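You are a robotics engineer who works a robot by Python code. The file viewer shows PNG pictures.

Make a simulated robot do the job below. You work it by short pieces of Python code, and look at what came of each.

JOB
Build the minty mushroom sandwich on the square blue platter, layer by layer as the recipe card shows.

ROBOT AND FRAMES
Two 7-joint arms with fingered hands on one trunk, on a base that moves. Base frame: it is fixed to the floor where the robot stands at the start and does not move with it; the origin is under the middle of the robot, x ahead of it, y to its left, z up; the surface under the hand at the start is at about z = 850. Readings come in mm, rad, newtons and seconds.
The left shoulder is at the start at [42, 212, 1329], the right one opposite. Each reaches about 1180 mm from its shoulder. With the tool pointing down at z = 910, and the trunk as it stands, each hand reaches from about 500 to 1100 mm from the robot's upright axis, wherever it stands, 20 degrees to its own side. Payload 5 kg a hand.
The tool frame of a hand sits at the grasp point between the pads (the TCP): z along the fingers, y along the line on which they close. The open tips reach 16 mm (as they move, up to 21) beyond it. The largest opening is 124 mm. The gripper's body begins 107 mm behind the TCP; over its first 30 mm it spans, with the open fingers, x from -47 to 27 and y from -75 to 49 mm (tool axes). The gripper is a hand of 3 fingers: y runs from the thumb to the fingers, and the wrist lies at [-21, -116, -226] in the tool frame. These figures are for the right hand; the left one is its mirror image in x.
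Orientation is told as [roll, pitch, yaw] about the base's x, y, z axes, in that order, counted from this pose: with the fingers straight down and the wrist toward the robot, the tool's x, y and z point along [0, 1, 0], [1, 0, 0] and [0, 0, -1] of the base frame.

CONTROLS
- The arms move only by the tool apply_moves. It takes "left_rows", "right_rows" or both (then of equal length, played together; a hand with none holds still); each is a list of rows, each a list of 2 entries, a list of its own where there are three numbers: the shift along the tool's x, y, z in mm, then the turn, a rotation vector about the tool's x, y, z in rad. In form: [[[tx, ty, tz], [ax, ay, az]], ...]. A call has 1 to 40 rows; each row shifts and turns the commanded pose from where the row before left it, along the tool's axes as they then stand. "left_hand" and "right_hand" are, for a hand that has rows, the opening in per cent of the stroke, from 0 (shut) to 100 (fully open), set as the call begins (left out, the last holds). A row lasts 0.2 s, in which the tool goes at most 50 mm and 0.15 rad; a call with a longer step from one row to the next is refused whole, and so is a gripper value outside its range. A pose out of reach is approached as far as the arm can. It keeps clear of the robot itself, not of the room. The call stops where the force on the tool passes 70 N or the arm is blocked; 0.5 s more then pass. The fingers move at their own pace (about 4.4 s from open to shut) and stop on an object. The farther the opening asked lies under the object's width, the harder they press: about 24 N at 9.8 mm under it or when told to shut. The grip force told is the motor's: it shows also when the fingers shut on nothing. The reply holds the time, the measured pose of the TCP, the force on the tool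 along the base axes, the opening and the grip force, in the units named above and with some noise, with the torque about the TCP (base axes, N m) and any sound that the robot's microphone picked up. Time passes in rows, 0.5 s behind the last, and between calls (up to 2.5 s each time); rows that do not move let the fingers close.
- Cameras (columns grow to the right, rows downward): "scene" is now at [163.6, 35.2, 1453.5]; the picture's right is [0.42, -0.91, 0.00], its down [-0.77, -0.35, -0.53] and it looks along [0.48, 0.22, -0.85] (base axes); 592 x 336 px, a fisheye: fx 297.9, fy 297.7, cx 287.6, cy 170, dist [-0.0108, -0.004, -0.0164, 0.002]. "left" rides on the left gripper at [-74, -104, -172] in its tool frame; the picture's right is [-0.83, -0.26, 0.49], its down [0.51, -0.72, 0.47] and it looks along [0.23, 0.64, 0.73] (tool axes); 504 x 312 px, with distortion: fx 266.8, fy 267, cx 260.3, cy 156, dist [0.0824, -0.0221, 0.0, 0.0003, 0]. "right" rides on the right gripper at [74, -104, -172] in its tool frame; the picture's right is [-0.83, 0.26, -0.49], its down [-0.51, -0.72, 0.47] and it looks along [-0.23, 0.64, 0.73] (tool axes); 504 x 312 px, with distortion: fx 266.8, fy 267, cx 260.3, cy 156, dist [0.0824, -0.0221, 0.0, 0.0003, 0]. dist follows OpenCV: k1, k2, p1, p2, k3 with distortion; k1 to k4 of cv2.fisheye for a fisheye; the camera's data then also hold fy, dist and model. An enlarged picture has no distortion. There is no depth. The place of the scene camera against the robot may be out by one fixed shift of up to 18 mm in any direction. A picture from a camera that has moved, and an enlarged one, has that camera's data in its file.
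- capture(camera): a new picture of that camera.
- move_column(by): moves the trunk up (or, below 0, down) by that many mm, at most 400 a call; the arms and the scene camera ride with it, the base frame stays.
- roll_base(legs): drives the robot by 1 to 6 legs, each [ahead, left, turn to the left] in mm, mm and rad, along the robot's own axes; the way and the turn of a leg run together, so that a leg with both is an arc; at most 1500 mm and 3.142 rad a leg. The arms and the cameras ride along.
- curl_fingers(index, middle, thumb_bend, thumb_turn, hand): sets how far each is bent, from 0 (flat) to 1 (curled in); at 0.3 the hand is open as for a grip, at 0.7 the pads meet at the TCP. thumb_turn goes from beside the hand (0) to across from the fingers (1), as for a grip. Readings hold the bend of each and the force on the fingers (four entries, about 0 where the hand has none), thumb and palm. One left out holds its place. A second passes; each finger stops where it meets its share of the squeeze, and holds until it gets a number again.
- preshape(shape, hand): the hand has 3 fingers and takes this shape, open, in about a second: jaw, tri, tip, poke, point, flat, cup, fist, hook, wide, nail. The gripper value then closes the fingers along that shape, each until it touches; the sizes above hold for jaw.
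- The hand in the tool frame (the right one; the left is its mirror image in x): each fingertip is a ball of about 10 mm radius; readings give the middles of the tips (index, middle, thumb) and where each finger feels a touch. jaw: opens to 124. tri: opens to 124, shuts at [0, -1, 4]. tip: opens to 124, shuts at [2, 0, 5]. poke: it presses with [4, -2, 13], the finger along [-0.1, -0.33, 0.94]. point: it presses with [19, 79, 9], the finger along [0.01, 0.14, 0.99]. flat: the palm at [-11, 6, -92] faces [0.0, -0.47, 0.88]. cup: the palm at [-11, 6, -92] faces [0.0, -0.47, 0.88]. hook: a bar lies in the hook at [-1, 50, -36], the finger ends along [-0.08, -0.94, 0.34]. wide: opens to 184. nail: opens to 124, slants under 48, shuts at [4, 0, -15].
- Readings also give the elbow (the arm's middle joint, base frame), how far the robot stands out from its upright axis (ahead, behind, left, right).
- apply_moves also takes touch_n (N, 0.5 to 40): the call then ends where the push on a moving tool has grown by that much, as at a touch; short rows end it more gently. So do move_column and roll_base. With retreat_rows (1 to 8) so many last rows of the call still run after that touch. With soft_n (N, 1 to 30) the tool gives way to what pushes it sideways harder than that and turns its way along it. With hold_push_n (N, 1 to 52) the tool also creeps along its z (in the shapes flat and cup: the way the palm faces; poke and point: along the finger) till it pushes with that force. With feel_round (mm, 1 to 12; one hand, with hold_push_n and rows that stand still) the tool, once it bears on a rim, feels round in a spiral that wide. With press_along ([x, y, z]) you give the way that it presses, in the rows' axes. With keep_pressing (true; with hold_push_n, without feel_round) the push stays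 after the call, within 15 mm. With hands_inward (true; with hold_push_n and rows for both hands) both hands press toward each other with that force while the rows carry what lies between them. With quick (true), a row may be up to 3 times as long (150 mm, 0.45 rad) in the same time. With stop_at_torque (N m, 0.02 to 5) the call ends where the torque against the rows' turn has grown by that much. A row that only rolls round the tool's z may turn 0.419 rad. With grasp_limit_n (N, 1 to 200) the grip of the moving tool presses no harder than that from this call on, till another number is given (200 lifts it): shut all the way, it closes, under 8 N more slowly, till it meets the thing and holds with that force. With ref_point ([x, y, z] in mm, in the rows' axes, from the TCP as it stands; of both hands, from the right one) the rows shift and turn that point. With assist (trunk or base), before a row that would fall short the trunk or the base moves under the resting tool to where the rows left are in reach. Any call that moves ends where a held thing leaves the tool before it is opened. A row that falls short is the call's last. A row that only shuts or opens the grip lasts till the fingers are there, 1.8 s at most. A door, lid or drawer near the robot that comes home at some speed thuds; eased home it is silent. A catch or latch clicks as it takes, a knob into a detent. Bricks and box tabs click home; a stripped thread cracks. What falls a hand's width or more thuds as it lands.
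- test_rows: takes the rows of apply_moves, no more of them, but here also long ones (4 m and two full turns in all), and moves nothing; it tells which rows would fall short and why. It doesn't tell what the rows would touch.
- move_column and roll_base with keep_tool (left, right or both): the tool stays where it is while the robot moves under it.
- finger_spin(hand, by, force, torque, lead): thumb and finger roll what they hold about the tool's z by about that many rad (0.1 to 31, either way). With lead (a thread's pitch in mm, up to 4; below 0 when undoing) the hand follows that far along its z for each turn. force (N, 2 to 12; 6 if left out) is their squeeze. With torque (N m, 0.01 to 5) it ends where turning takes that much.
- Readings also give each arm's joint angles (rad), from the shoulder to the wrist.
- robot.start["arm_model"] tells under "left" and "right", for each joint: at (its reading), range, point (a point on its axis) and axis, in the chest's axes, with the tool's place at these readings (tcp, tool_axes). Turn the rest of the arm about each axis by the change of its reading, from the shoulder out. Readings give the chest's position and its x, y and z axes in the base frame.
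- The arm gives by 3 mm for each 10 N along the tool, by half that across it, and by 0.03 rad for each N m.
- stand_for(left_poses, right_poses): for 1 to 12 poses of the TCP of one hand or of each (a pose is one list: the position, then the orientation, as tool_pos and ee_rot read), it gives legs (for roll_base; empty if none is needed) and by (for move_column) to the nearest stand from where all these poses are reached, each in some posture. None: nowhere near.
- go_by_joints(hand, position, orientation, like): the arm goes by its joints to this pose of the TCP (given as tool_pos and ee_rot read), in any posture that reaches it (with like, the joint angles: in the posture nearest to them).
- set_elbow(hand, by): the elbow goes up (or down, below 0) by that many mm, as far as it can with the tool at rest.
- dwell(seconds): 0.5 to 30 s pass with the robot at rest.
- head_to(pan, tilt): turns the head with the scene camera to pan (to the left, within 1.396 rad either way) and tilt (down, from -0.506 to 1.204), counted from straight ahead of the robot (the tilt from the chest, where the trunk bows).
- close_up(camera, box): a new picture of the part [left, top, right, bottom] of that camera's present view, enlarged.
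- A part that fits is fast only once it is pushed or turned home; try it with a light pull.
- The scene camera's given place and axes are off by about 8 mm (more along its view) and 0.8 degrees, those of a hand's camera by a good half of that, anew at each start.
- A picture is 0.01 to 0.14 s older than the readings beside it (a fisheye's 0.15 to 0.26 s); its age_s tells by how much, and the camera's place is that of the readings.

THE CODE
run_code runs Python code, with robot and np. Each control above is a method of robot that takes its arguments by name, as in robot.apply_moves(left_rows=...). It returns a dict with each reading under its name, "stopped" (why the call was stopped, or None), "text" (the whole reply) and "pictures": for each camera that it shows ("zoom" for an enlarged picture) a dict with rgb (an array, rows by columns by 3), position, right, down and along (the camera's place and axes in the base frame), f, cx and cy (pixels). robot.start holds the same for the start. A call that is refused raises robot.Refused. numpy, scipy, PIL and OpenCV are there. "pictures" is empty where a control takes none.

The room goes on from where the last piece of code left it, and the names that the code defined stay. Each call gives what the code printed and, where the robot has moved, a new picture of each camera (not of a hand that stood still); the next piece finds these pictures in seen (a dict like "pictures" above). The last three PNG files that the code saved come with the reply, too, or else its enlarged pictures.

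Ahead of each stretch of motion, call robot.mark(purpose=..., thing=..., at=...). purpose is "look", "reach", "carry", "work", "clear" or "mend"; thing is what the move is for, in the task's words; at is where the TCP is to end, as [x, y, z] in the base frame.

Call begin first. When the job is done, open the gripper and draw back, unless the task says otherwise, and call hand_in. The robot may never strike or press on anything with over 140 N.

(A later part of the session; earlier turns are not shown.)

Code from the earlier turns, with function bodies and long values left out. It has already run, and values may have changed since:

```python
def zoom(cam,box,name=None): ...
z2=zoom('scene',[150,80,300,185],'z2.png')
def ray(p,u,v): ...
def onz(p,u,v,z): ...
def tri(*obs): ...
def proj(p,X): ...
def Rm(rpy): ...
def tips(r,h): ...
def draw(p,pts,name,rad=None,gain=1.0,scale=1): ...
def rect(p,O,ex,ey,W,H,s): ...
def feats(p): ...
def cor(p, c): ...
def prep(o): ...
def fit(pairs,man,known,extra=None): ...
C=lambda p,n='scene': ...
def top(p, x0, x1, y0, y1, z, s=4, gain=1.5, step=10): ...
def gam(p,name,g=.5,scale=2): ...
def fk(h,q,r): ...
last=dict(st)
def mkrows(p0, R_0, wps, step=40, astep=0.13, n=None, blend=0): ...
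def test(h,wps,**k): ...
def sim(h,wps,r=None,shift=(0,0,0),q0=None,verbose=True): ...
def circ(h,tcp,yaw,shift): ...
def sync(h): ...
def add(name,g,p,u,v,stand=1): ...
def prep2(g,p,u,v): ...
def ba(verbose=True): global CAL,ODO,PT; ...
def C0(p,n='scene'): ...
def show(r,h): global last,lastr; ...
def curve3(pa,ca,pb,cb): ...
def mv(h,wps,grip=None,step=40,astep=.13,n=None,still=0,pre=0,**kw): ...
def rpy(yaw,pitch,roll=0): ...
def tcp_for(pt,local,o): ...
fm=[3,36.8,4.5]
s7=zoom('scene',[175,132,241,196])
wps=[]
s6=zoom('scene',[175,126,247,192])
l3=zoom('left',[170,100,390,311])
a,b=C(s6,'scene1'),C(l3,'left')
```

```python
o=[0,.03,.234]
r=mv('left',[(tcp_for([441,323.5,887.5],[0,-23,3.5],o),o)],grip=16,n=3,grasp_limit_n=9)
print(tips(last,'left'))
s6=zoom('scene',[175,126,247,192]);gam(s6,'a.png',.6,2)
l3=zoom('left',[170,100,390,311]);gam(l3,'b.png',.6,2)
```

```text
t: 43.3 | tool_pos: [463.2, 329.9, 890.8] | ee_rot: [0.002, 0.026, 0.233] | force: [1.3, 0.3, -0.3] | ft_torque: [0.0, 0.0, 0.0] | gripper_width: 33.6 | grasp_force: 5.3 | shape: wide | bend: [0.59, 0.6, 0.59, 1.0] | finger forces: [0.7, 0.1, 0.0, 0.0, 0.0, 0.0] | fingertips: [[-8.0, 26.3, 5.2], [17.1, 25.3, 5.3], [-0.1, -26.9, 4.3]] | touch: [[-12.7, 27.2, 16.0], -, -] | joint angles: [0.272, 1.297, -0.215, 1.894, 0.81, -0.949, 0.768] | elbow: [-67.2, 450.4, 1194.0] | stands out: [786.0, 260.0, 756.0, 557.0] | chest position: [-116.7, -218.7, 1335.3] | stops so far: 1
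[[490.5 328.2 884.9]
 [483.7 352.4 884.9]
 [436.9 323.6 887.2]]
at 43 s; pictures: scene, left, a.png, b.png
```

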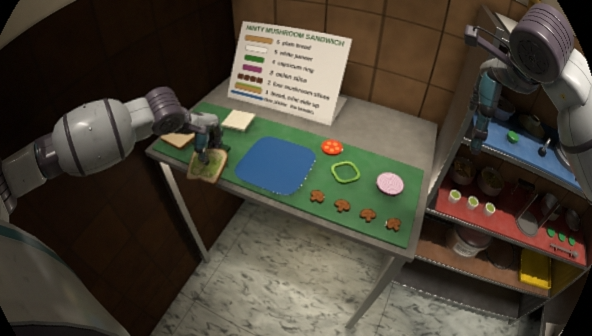

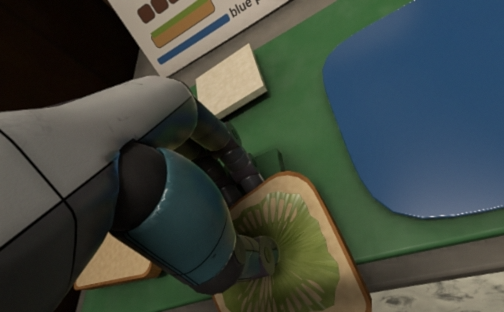

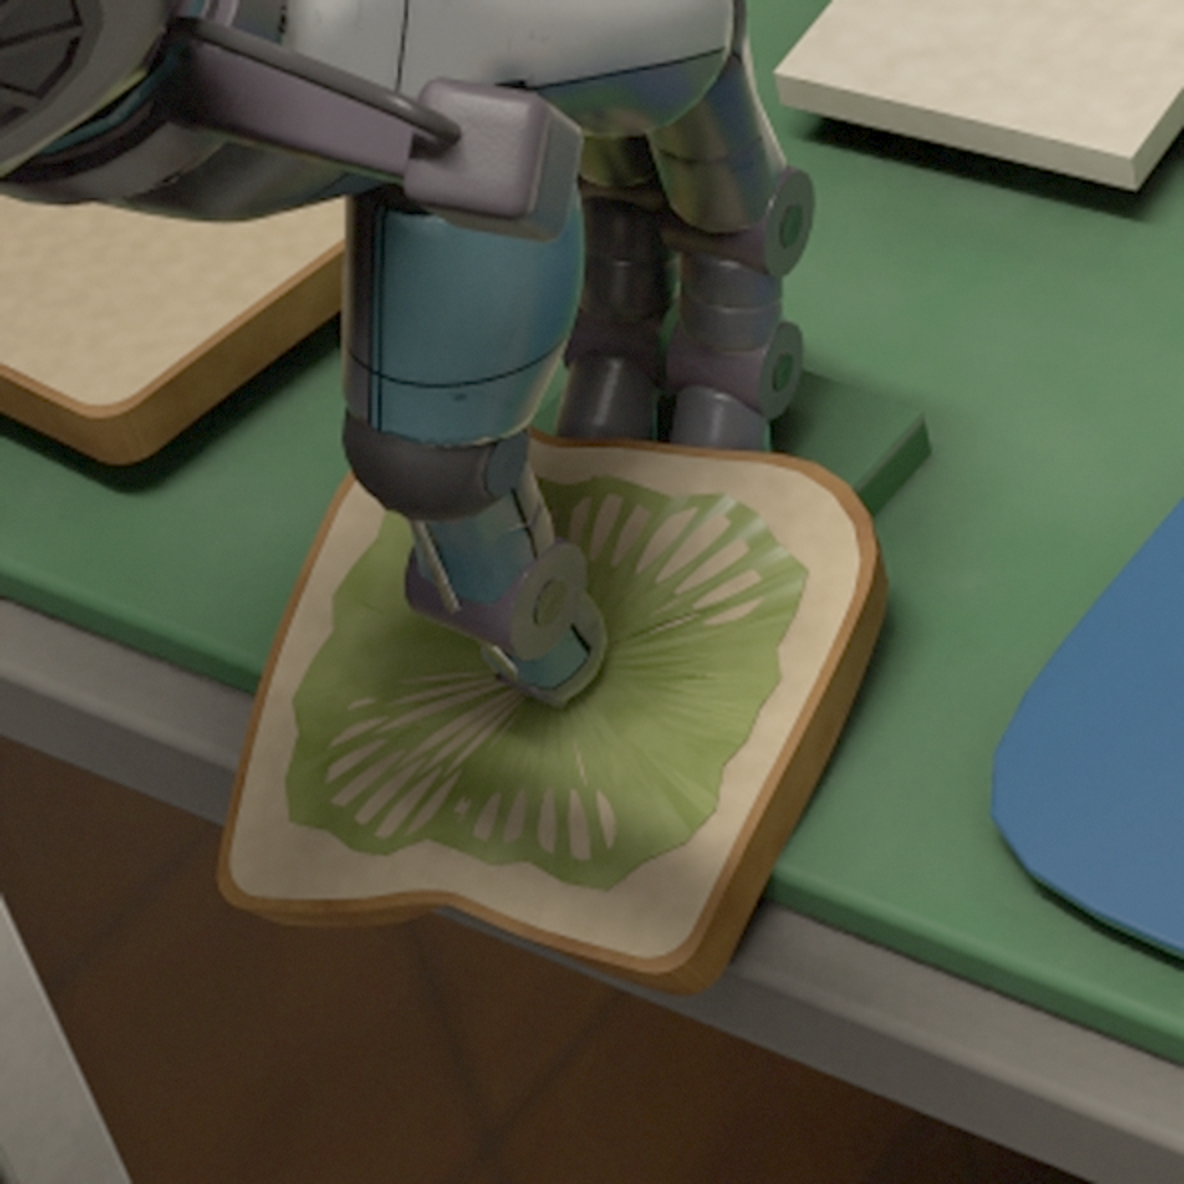

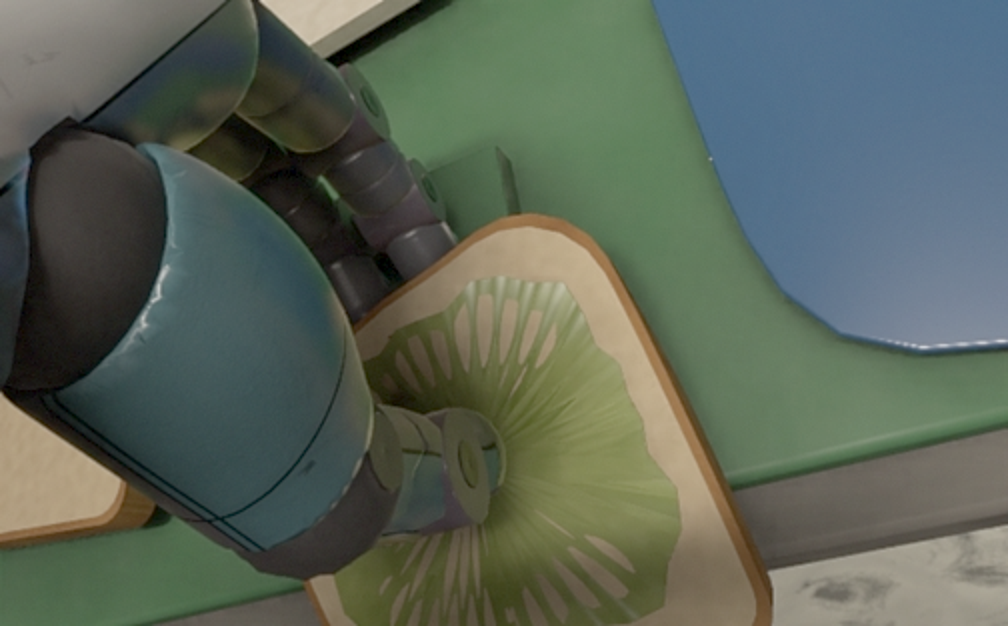

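```python
o=[0,-.33,.234]
r=mv('left',[(tcp_for([441,323.5,884],[0,-19,3.5],o),o)],grip=10,n=4)
print(tips(last,'left'))
s6=zoom('scene',[175,126,247,192]);gam(s6,'a.png',.6,2)
l3=zoom('left',[170,100,390,311]);gam(l3,'b.png',.6,2)
```

```text
t: 44.9 | tool_pos: [457.1, 327.7, 893.6] | ee_rot: [0.0, -0.332, 0.233] | force: [0.6, -0.9, 0.9] | ft_torque: [-0.01, 0.03, 0.0] | gripper_width: 20.0 | grasp_force: 5.9 | shape: wide | bend: [0.68, 0.66, 0.64, 1.0] | finger forces: [0.0, 0.0, 0.1, 0.0, 0.0, 0.0] | fingertips: [[-8.1, 16.3, 3.1], [15.3, 17.1, 3.8], [-0.9, -14.1, 1.6]] | joint angles: [-0.143, 1.204, 0.094, 2.018, 0.269, -0.707, 1.082] | elbow: [-137.4, 442.0, 1162.8] | stands out: [786.0, 260.0, 749.0, 557.0] | chest position: [-116.8, -218.1, 1335.7] | stops so far: 1
[[474.9 323.6 896. ]
 [470.5 346.6 895.6]
 [444.8 323.9 887.5]]
at 45 s; pictures: scene, left, a.png, b.png
```

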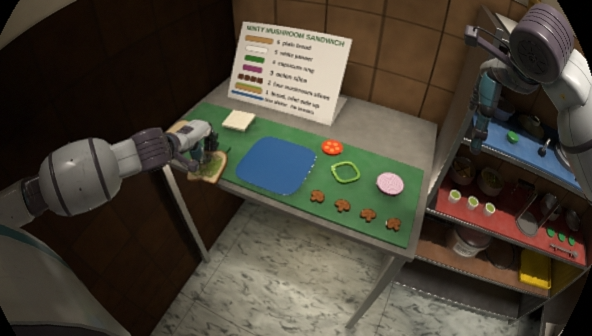

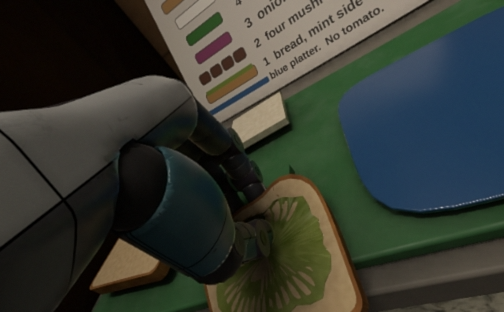

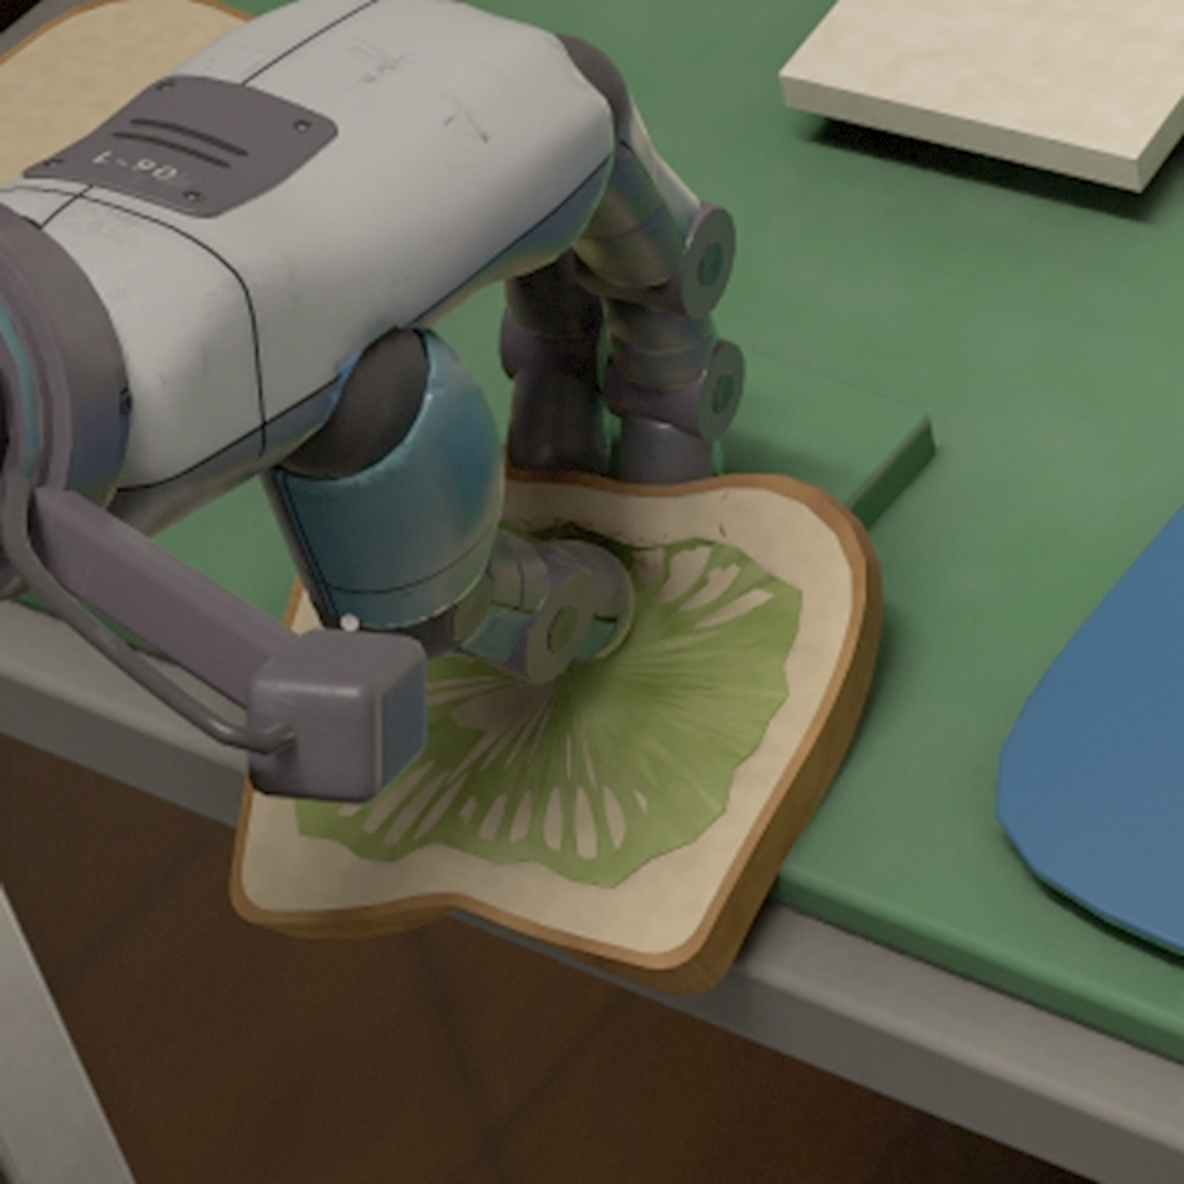

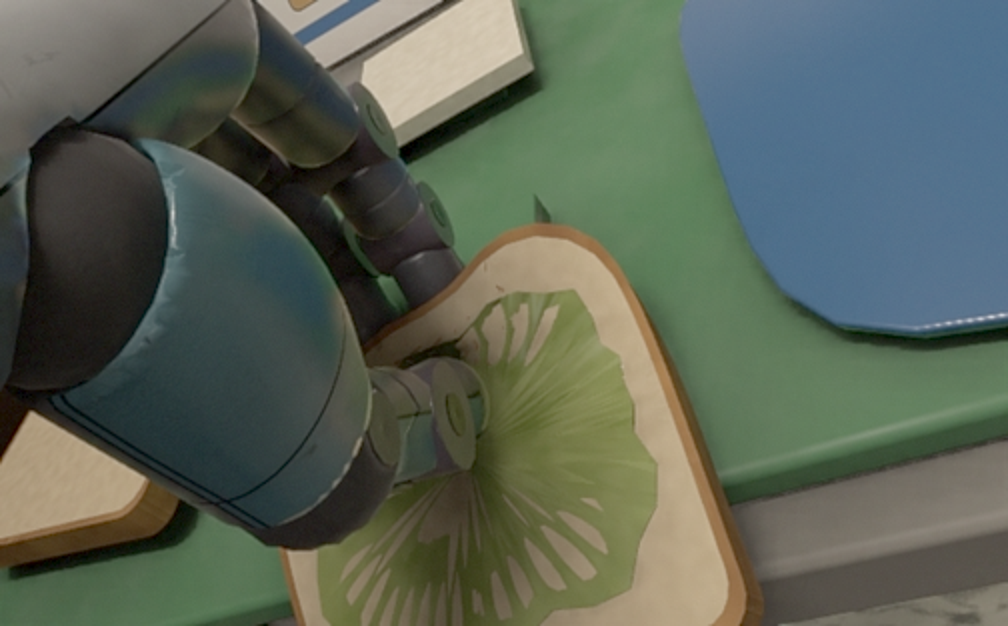

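```python
robot.mark(purpose='carry',thing='bread with mint',at=[575,155,890])
r=mv('left',[([485,334,908],[0,0,.22],12),([528,343,925],[0,.45,.18],13)])
print(tips(last,'left'))
s6=zoom('scene',[175,110,255,185]);gam(s6,'a.png',.6,2)
l3=zoom('left',[170,100,390,311]);gam(l3,'b.png',.6,2)
```

```text
t: 46.5 | tool_pos: [497.3, 336.9, 914.5] | ee_rot: [0.003, 0.151, 0.207] | force: [0.9, 0.9, 0.4] | ft_torque: [-0.01, -0.02, 0.02] | gripper_width: 19.1 | grasp_force: 0.2 | shape: wide | bend: [0.64, 0.64, 0.64, 1.0] | finger forces: [0.1, 0.1, 0.1, 0.1, 0.0, 0.0] | fingertips: [[-8.0, 18.8, 4.3], [15.9, 18.5, 4.7], [0.2, -20.3, 3.1]] | joint angles: [0.529, 1.162, -0.264, 1.752, 0.935, -1.19, 0.517] | elbow: [-17.1, 429.0, 1144.1] | stands out: [785.0, 260.0, 734.0, 557.0] | chest position: [-118.9, -218.7, 1335.7] | stops so far: 1 | stopped in row 5 (left hand): the held thing left the tool; the commanded pose is now the measured one
[[516.5 332.8 907.4]
 [511.2 356.1 907.1]
 [477.2 332.9 914.5]]
at 46 s; pictures: scene, left, a.png, b.png
```

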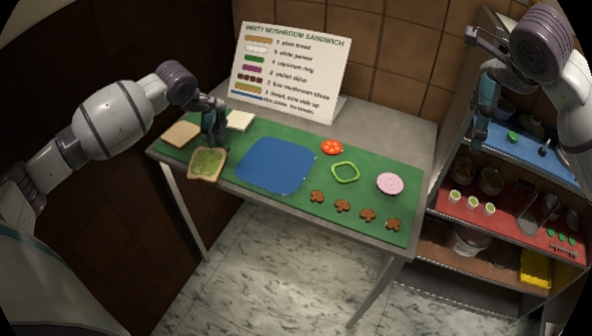

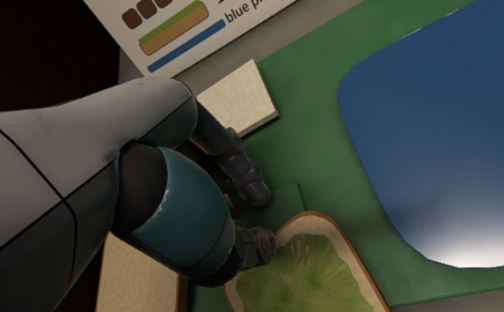

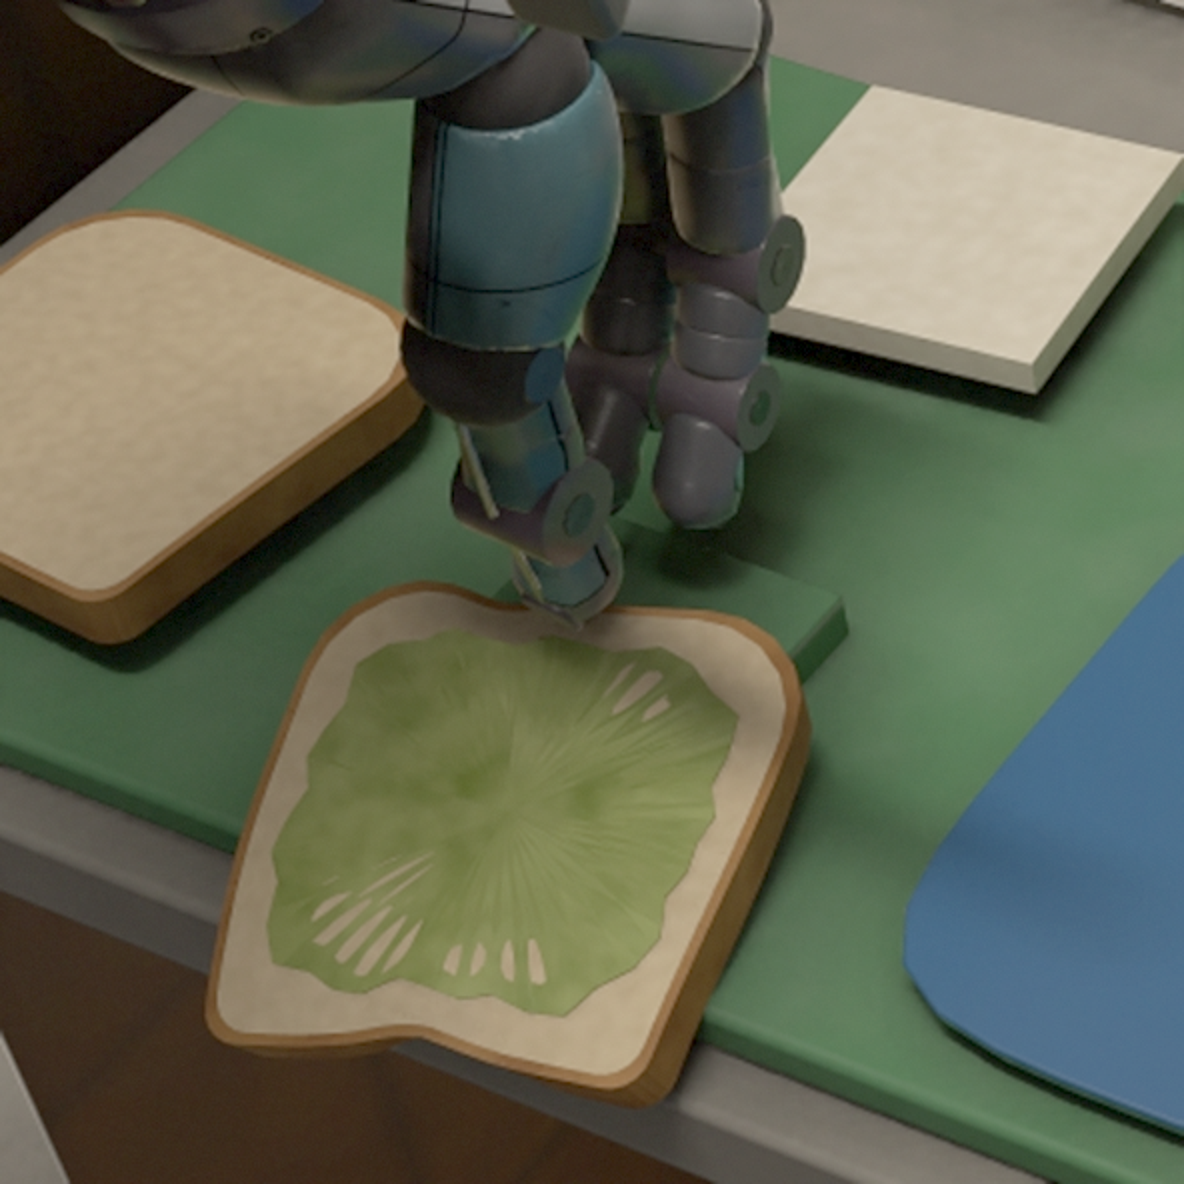

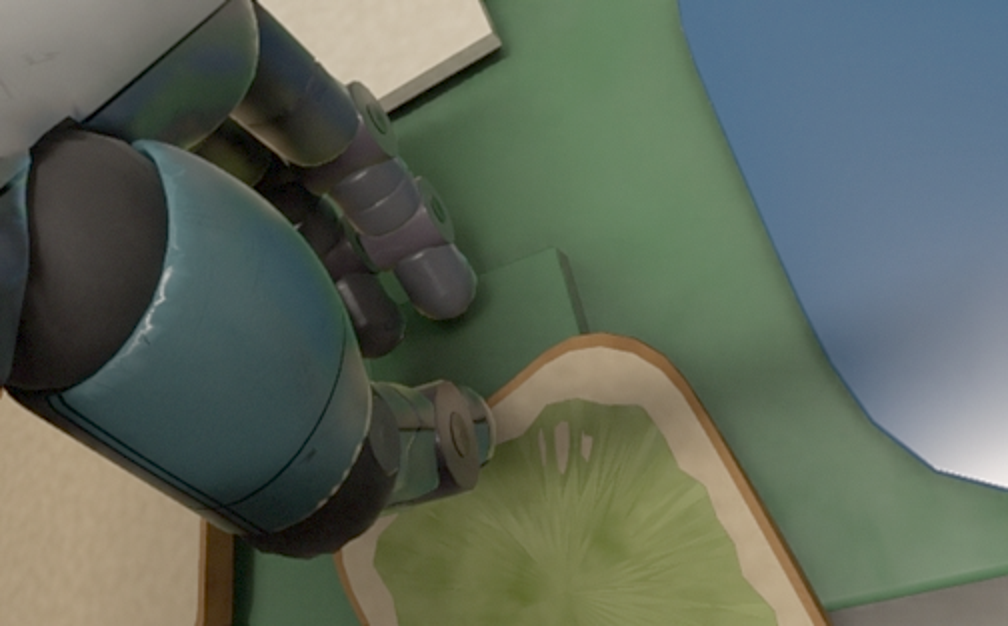

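```python
a,b=C(s6,'scene1'),C(l3,'left')
for n,p,q in(('A',(739,716),(642,405)),('far1',(660,648),(570,400)),('cen',(510,808),(555,560)),('st',(660,671),(565,422))):
    X,e=tri((a,p[0]/2,p[1]/2),(b,q[0]/2,q[1]/2));print(n,X,round(e[0],1))
s8=zoom('scene',[175,132,241,196]);gam(s8,'a.png',.6,2)
print(s7['position'],s8['position'],s7['along'].tolist(),s8['along'].tolist())
print(lastr['text'])
```

```text
A [475.  292.6 894.4] 0.2
far1 [476.6 308.7 905.6] 2.3
cen [444.5 330.9 875.5] 1.5
st [474.5 311.4 899.2] 0.0
[  32.  -171.2 1470.8] [  32.  -171.4 1471.9] [0.6012, 0.3265, -0.7293] [0.6007, 0.3265, -0.7297]
t: 46.5
left_tool_pos: [497.3, 336.9, 914.5]
left_ee_rot: [0.003, 0.151, 0.207]
left_force: [0.9, 0.9, 0.4]
left_ft_torque: [-0.01, -0.02, 0.02]
left_gripper_width: 19.1
left_grasp_force: 0.2
left_shape: wide
left_bend: [0.64, 0.64, 0.64, 1.0]
left_finger forces: [0.1, 0.1, 0.1, 0.1, 0.0, 0.0]
left_fingertips: [[-8.0, 18.8, 4.3], [15.9, 18.5, 4.7], [0.2, -20.3, 3.1]]
left_joint angles: [0.529, 1.162, -0.264, 1.752, 0.935, -1.19, 0.517]
left_elbow: [-17.1, 429.0, 1144.1]
right_tool_pos: [548.5, -282.9, 1185.9]
right_ee_rot: [0.003, -0.002, -0.001]
right_force: [-0.5, 0.1, 0.4]
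right_ft_torque: [0.02, -0.01, 0.0]
right_gripper_width: 123.5
right_grasp_force: 0.1
right_shape: jaw
right_bend: [0.3, 0.3, 0.3, 0.97]
right_finger forces: [0.0, 0.0, 0.1, 0.1, 0.0, 0.0]
right_fingertips: [[9.1, 70.7, 4.0], [-16.6, 72.1, 5.3], [0.0, -71.5, 2.2]]
right_joint angles: [1.583, 0.625, -1.037, 2.014, -2.271, 1.758, -2.028]
right_elbow: [295.5, -686.0, 1230.5]
left joints allow a turn about the tool's z of: [3.316, -2.443]
trunk travel left (down, up): [-514.0, 49.0]
robot x, y, heading: [-135.6, -218.6, -0.003]
stands out: [785.0, 260.0, 734.0, 557.0]
chest position: [-118.9, -218.7, 1335.7]
chest axes: [[0.9555, -0.0009, -0.2949], [0.0009, 1.0, -0.0001], [0.2949, -0.0002, 0.9555]]
head pan, tilt: [0.499, 0.819]
stops so far: 1
stopped in row 5 (left hand): the held thing left the tool; the commanded pose is now the measured one
at 46 s; pictures: a.png
```

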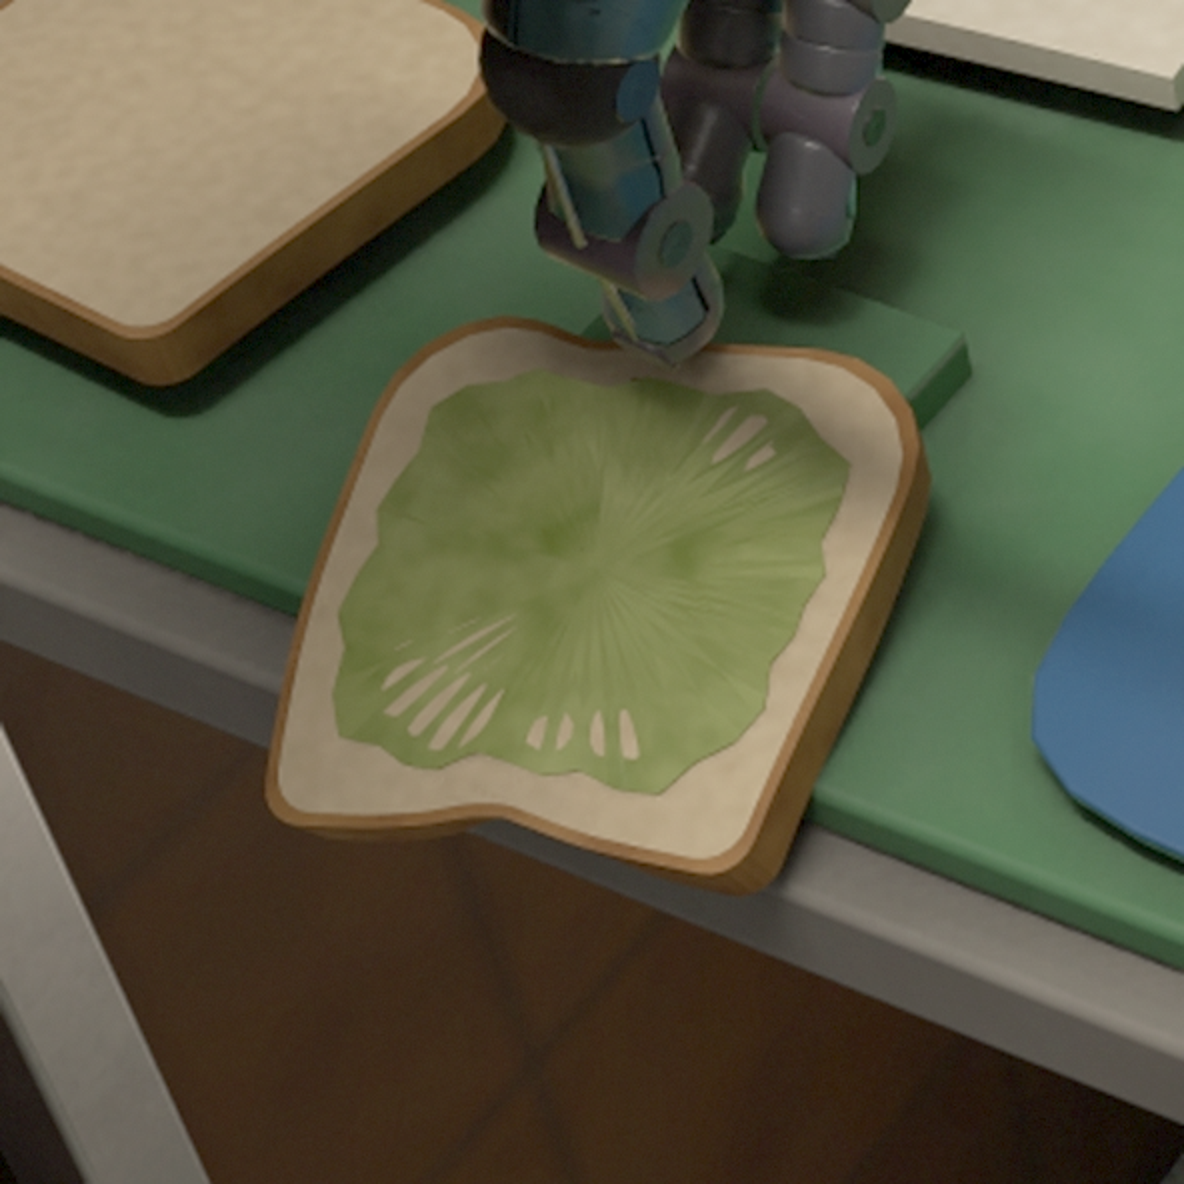

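```python
th=[0,-42.5,3.5]
o=[0,-1.1,.28]
wps=[([485,336,935],[0,-.1,.22]),([425,332,925],[0,-.7,.26]),(tcp_for([362,331,850],th,[0,-1.05,.28]),[0,-1.05,.28]),(tcp_for([366,332,828],th,o),o)]
test('left',wps+[(tcp_for([420,345,876],th,o),o),([450,300,980],[0,-1.1,.2]),([500,170,980],[0,-1.1,.04]),([500,170,885],[0,-.75,.04])])
robot.mark(purpose='mend',thing='bread with mint: take it by its overhanging edge',at=[410,343,885])
r=mv('left',wps,grip=35,step=25)
print(tips(last,'left'))
s6=zoom('scene',[165,125,245,205]);gam(s6,'a.png',.6,2)
l3=zoom('left',[170,100,390,311]);gam(l3,'b.png',.6,2)
```

```text
every row is in reach
left fingertips at the last pose, as now bent (base frame): [[518.0, 164.0, 894.0], [517.0, 188.0, 894.0], [488.0, 171.0, 869.0]]
t: 49.2 | tool_pos: [382.5, 337.3, 866.8] | ee_rot: [0.0, -1.103, 0.282] | force: [0.3, -1.6, -0.6] | ft_torque: [0.02, -0.02, 0.06] | gripper_width: 62.1 | grasp_force: 0.1 | shape: wide | bend: [0.49, 0.49, 0.52, 1.0] | finger forces: [0.0, 0.0, 0.0, 0.1, 0.1, 0.1] | fingertips: [[-9.2, 41.6, 5.5], [16.3, 42.0, 4.7], [0.2, -42.3, 3.3]] | joint angles: [-0.122, 0.162, 0.536, 1.895, -0.442, 0.22, 0.801] | elbow: [-264.4, 87.4, 888.1] | stands out: [787.0, 260.0, 593.0, 557.0] | chest position: [-117.4, -219.6, 1334.9] | stops so far: 1
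[[407.8 335.  901.5]
 [400.2 359.4 902.2]
 [367.  333.  827.6]]
at 49 s; pictures: scene, left, a.png, b.png
```

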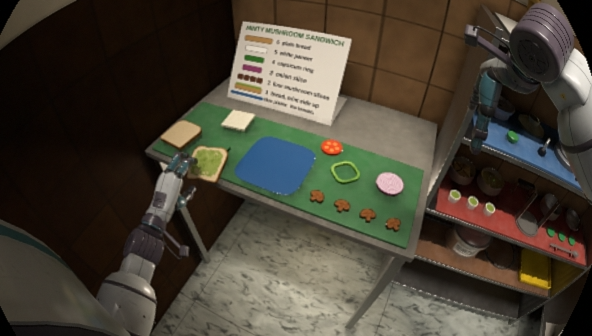

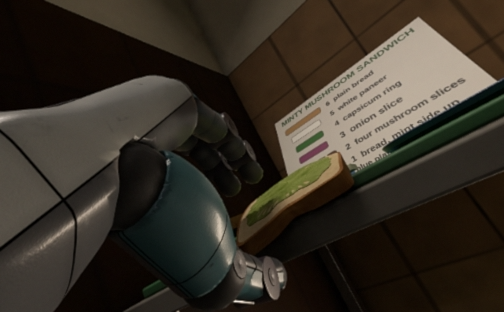

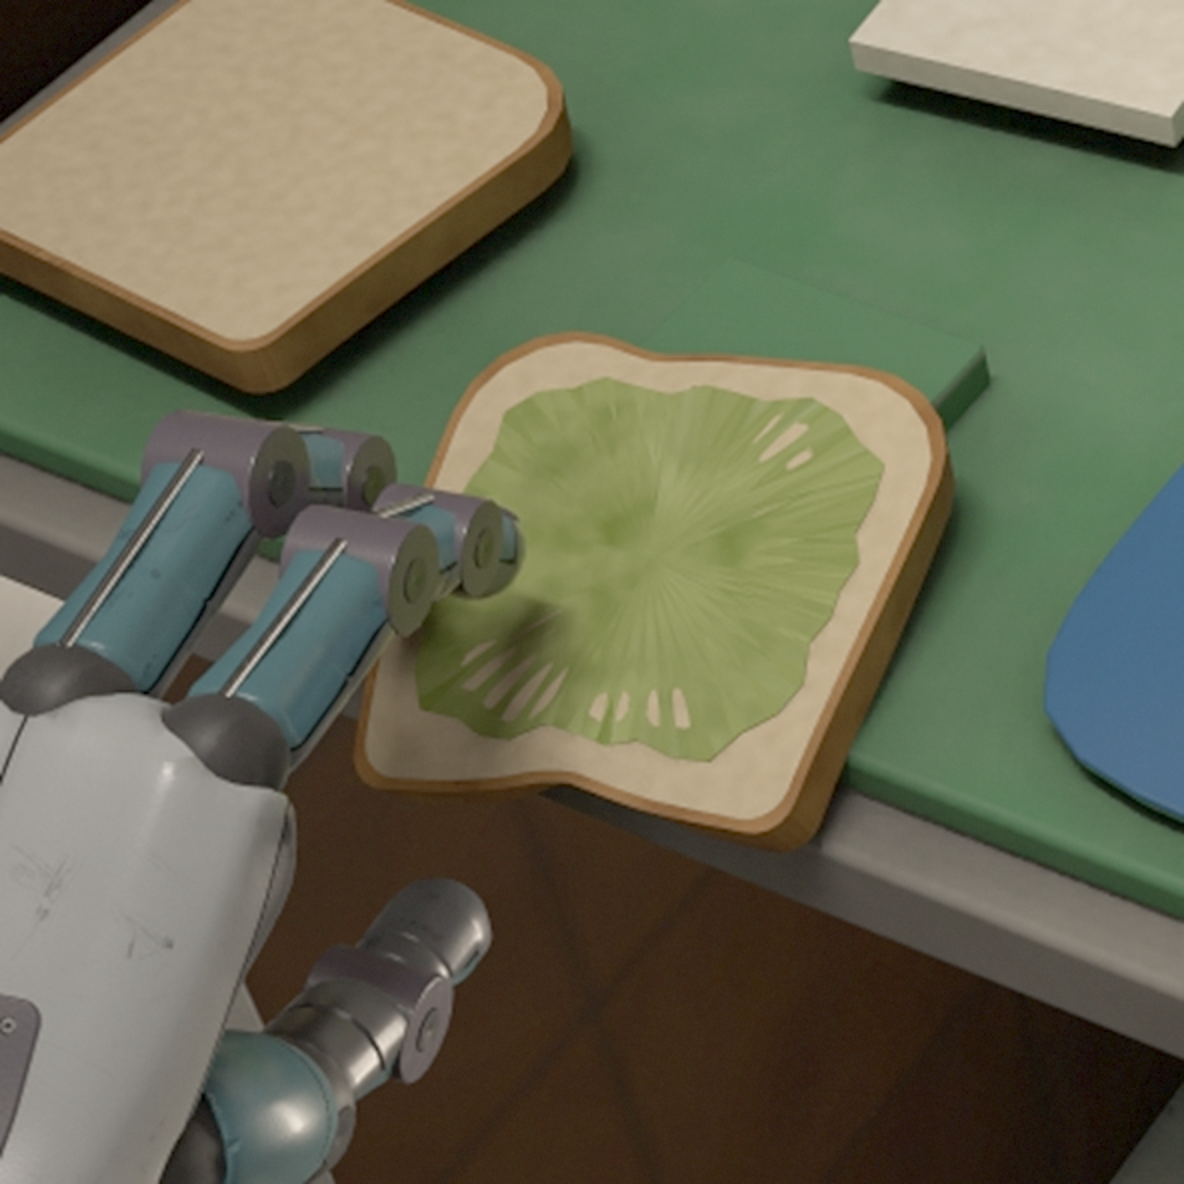

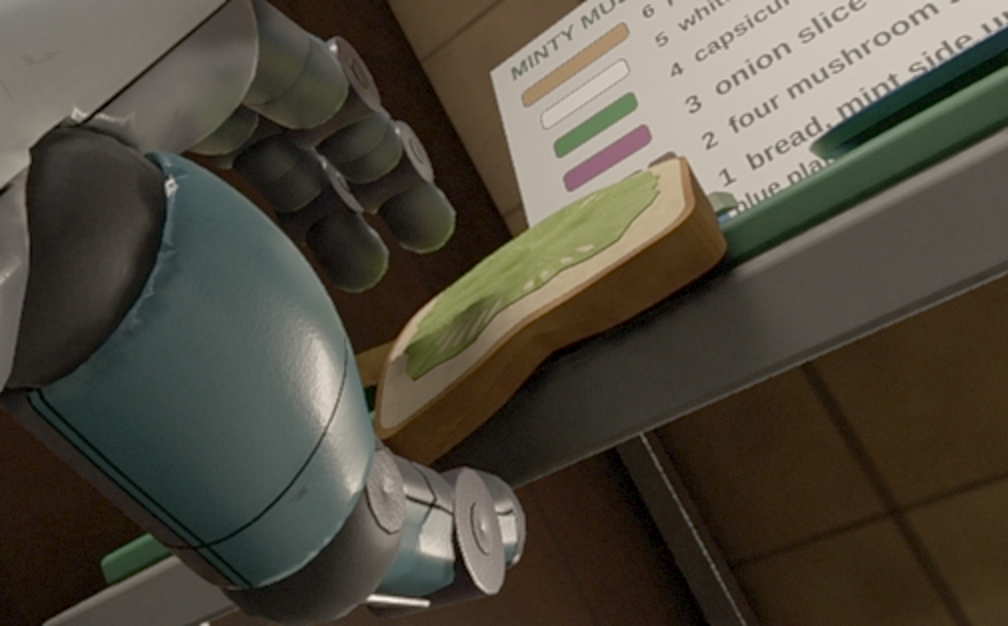

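```python
a,b=C(s6,'scene1'),C(l3,'left')
for n,p,q in(('mintC',(419,707),(411,379)),('st',(686,726),(590,249)),('notch',(572,776),(540,314)),('NL top',(372,782),(386,436)),('NR top',(768,832),(690,215))):
    X,e=tri((a,p[0]/2,p[1]/2),(b,q[0]/2,q[1]/2));print(n,X,round(e[0],1))
def onx(p,u,v,x):
    o,d=ray(p,u,v); return o+d*(x-o[0])/d[0]
print('bottom edge',[onx(b,u/2,v/2,x) for u,v,x in((425,466,385),(470,432,388),(510,400,392),(552,355,400))])
def line3(p,a1,a2,q,b1,b2):
    def pl(p,u,v):
        o,d=ray(p,*u);_,e=ray(p,*v);n=np.cross(d,e);return n,n@o
    (n1,c1),(n2,c2)=pl(p,a1,a2),pl(q,b1,b2)
    return [np.linalg.solve(np.array([n1,n2,[0,1,0]]),[c1,c2,y]) for y in(220,335)]
print('table bottom edge',line3(a,(560/2,795/2),(1184/2,1062/2),b,(530/2,482/2),(1000/2,262/2)))
print('table top edge',line3(a,(830/2,858/2),(1184/2,1012/2),b,(720/2,280/2),(1000/2,133/2)))
print('thumb',tri((a,440/2,925/2),(b,487/2,517/2)))
```

```text
mintC [393.8 356.1 863.9] 1.1
st [412.  297.8 871.6] 0.9
notch [395.5 313.5 863.3] 1.2
NL top [378.8 359.3 853.4] 1.4
NR top [400.8 267.5 866.3] 0.2
bottom edge [array([385. , 358.7, 842.3]), array([388. , 342.7, 844.9]), array([392. , 329.8, 847.4]), array([400. , 317.2, 852.4])]
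table bottom edge [array([414.1, 220. , 827.6]), array([412.1, 335. , 824.7])]
table top edge [array([411.6, 220. , 850.5]), array([409.9, 335. , 849.1])]
thumb (array([370.6, 337.8, 827.6]), [1.5445774193886497, 1.544577419388681])
at 49 s; pictures: none, as the robot has not moved
```

```python
o=[0,-1.1,.28]
wps=[(tcp_for([392.5,338,829],th,o),o,14),(tcp_for([393.5,338,850],th,o),o,11),(tcp_for([398,339,868],th,o),o,10),(tcp_for([416,344,876],th,o),o,10)]
r=mv('left',wps)
print(tips(last,'left'))
s6=zoom('scene',[165,120,245,200]);gam(s6,'a.png',.6,2)
l3=zoom('left',[170,100,390,311]);gam(l3,'b.png',.6,2)
```

```text
t: 51.3 | tool_pos: [429.4, 349.8, 914.4] | ee_rot: [0.001, -1.093, 0.279] | force: [-5.3, -1.5, 0.0] | ft_torque: [-0.09, 0.25, -0.04] | gripper_width: 64.6 | grasp_force: 0.1 | shape: wide | bend: [0.49, 0.49, 0.5, 1.0] | finger forces: [0.0, 0.0, 0.1, 0.0, 4.8, 0.1] | fingertips: [[-9.2, 41.6, 5.5], [16.3, 42.0, 4.7], [0.1, -45.6, 2.5]] | touch: [-, -, [-5.0, -51.7, 15.8]] | joint angles: [-0.07, 0.284, 0.483, 1.923, -0.41, 0.068, 0.831] | elbow: [-231.6, 145.3, 894.0] | stands out: [785.0, 260.0, 604.0, 557.0] | chest position: [-118.3, -219.3, 1335.3] | stops so far: 1
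[[455.  347.6 948.8]
 [447.5 371.9 949.5]
 [411.3 344.7 872.8]]
at 51 s; pictures: scene, left, a.png, b.png
```

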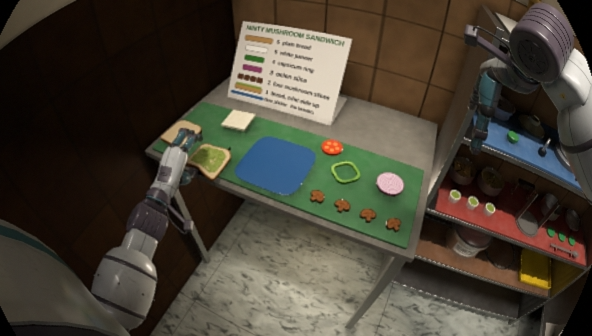

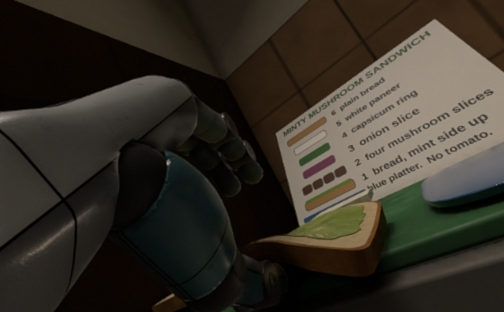

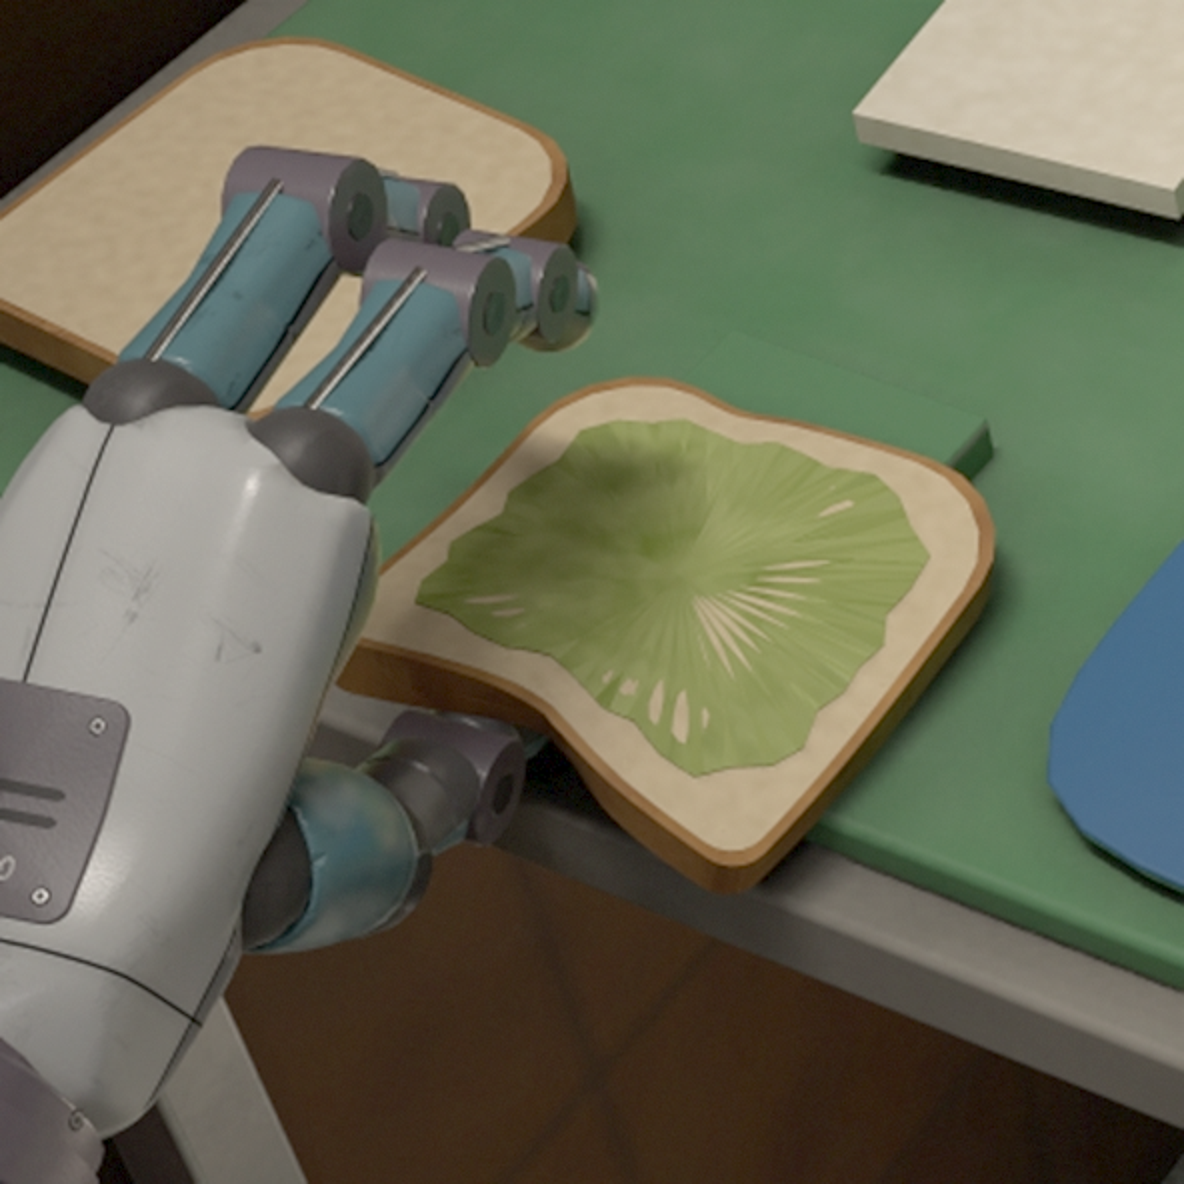

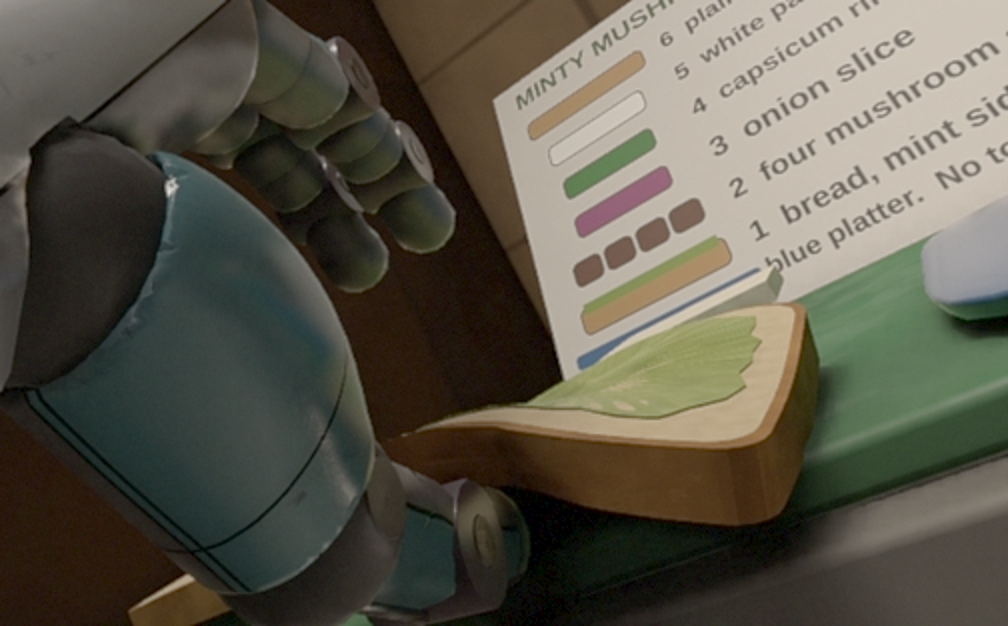

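```python
o=[0,-1.1,.28];o2=[0,-1.1,.17]
r=mv('left',[(tcp_for([413,342,883],th,o),o,8),(tcp_for([422,325,884],th,o2),o2,10)])
print(tips(last,'left'))
s6=zoom('scene',[165,120,245,200]);gam(s6,'c.png',.6,1)
if abs(last['left_finger forces'][4])<1.5:
    r=mv('left',[(tcp_for([423,325,889],[0,-13,3.5],o2),o2)],grip=7,n=8)
print(tips(last,'left'))
s6=zoom('scene',[165,120,245,200]);gam(s6,'a.png',.6,2)
l3=zoom('left',[170,100,390,311]);gam(l3,'b.png',.6,2)
```

```text
t: 52.7 | tool_pos: [437.6, 329.3, 922.3] | ee_rot: [0.009, -1.097, 0.164] | force: [0.4, 0.4, 0.0] | ft_torque: [0.04, 0.02, -0.04] | gripper_width: 64.8 | grasp_force: 0.0 | shape: wide | bend: [0.49, 0.49, 0.49, 1.0] | finger forces: [0.1, 0.0, 0.0, 0.0, 0.0, 0.0] | fingertips: [[-9.2, 41.6, 5.5], [16.3, 42.0, 4.7], [-0.1, -43.3, 3.6]] | joint angles: [-0.096, 0.365, 0.443, 1.922, -0.374, 0.112, 0.867] | elbow: [-238.2, 177.3, 911.7] | stands out: [786.0, 260.0, 607.0, 557.0] | chest position: [-117.7, -219.9, 1335.2] | stops so far: 1
[[462.7 324.2 956.8]
 [457.8 349.2 957.6]
 [421.3 326.5 882.1]]
t: 54.7 | tool_pos: [426.7, 326.2, 901.1] | ee_rot: [0.009, -1.097, 0.164] | force: [-0.1, 0.1, 0.0] | ft_torque: [0.01, -0.01, 0.0] | gripper_width: 12.6 | grasp_force: 2.0 | shape: wide | bend: [0.7, 0.68, 0.66, 1.0] | finger forces: [0.0, 0.0, 0.1, 0.0, 0.0, 0.0] | fingertips: [[-8.1, 11.9, 4.5], [15.7, 12.8, 3.9], [0.5, -14.3, 2.2]] | joint angles: [-0.106, 0.328, 0.454, 1.897, -0.379, 0.162, 0.845] | elbow: [-247.4, 159.3, 904.6] | stands out: [786.0, 260.0, 602.0, 557.0] | chest position: [-117.8, -219.7, 1335.2] | stops so far: 1
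[[437.4 319.8 909.6]
 [433.2 343.2 910.8]
 [422.1 326.  887.4]]
at 55 s; pictures: scene, left, c.png, a.png, b.png
```

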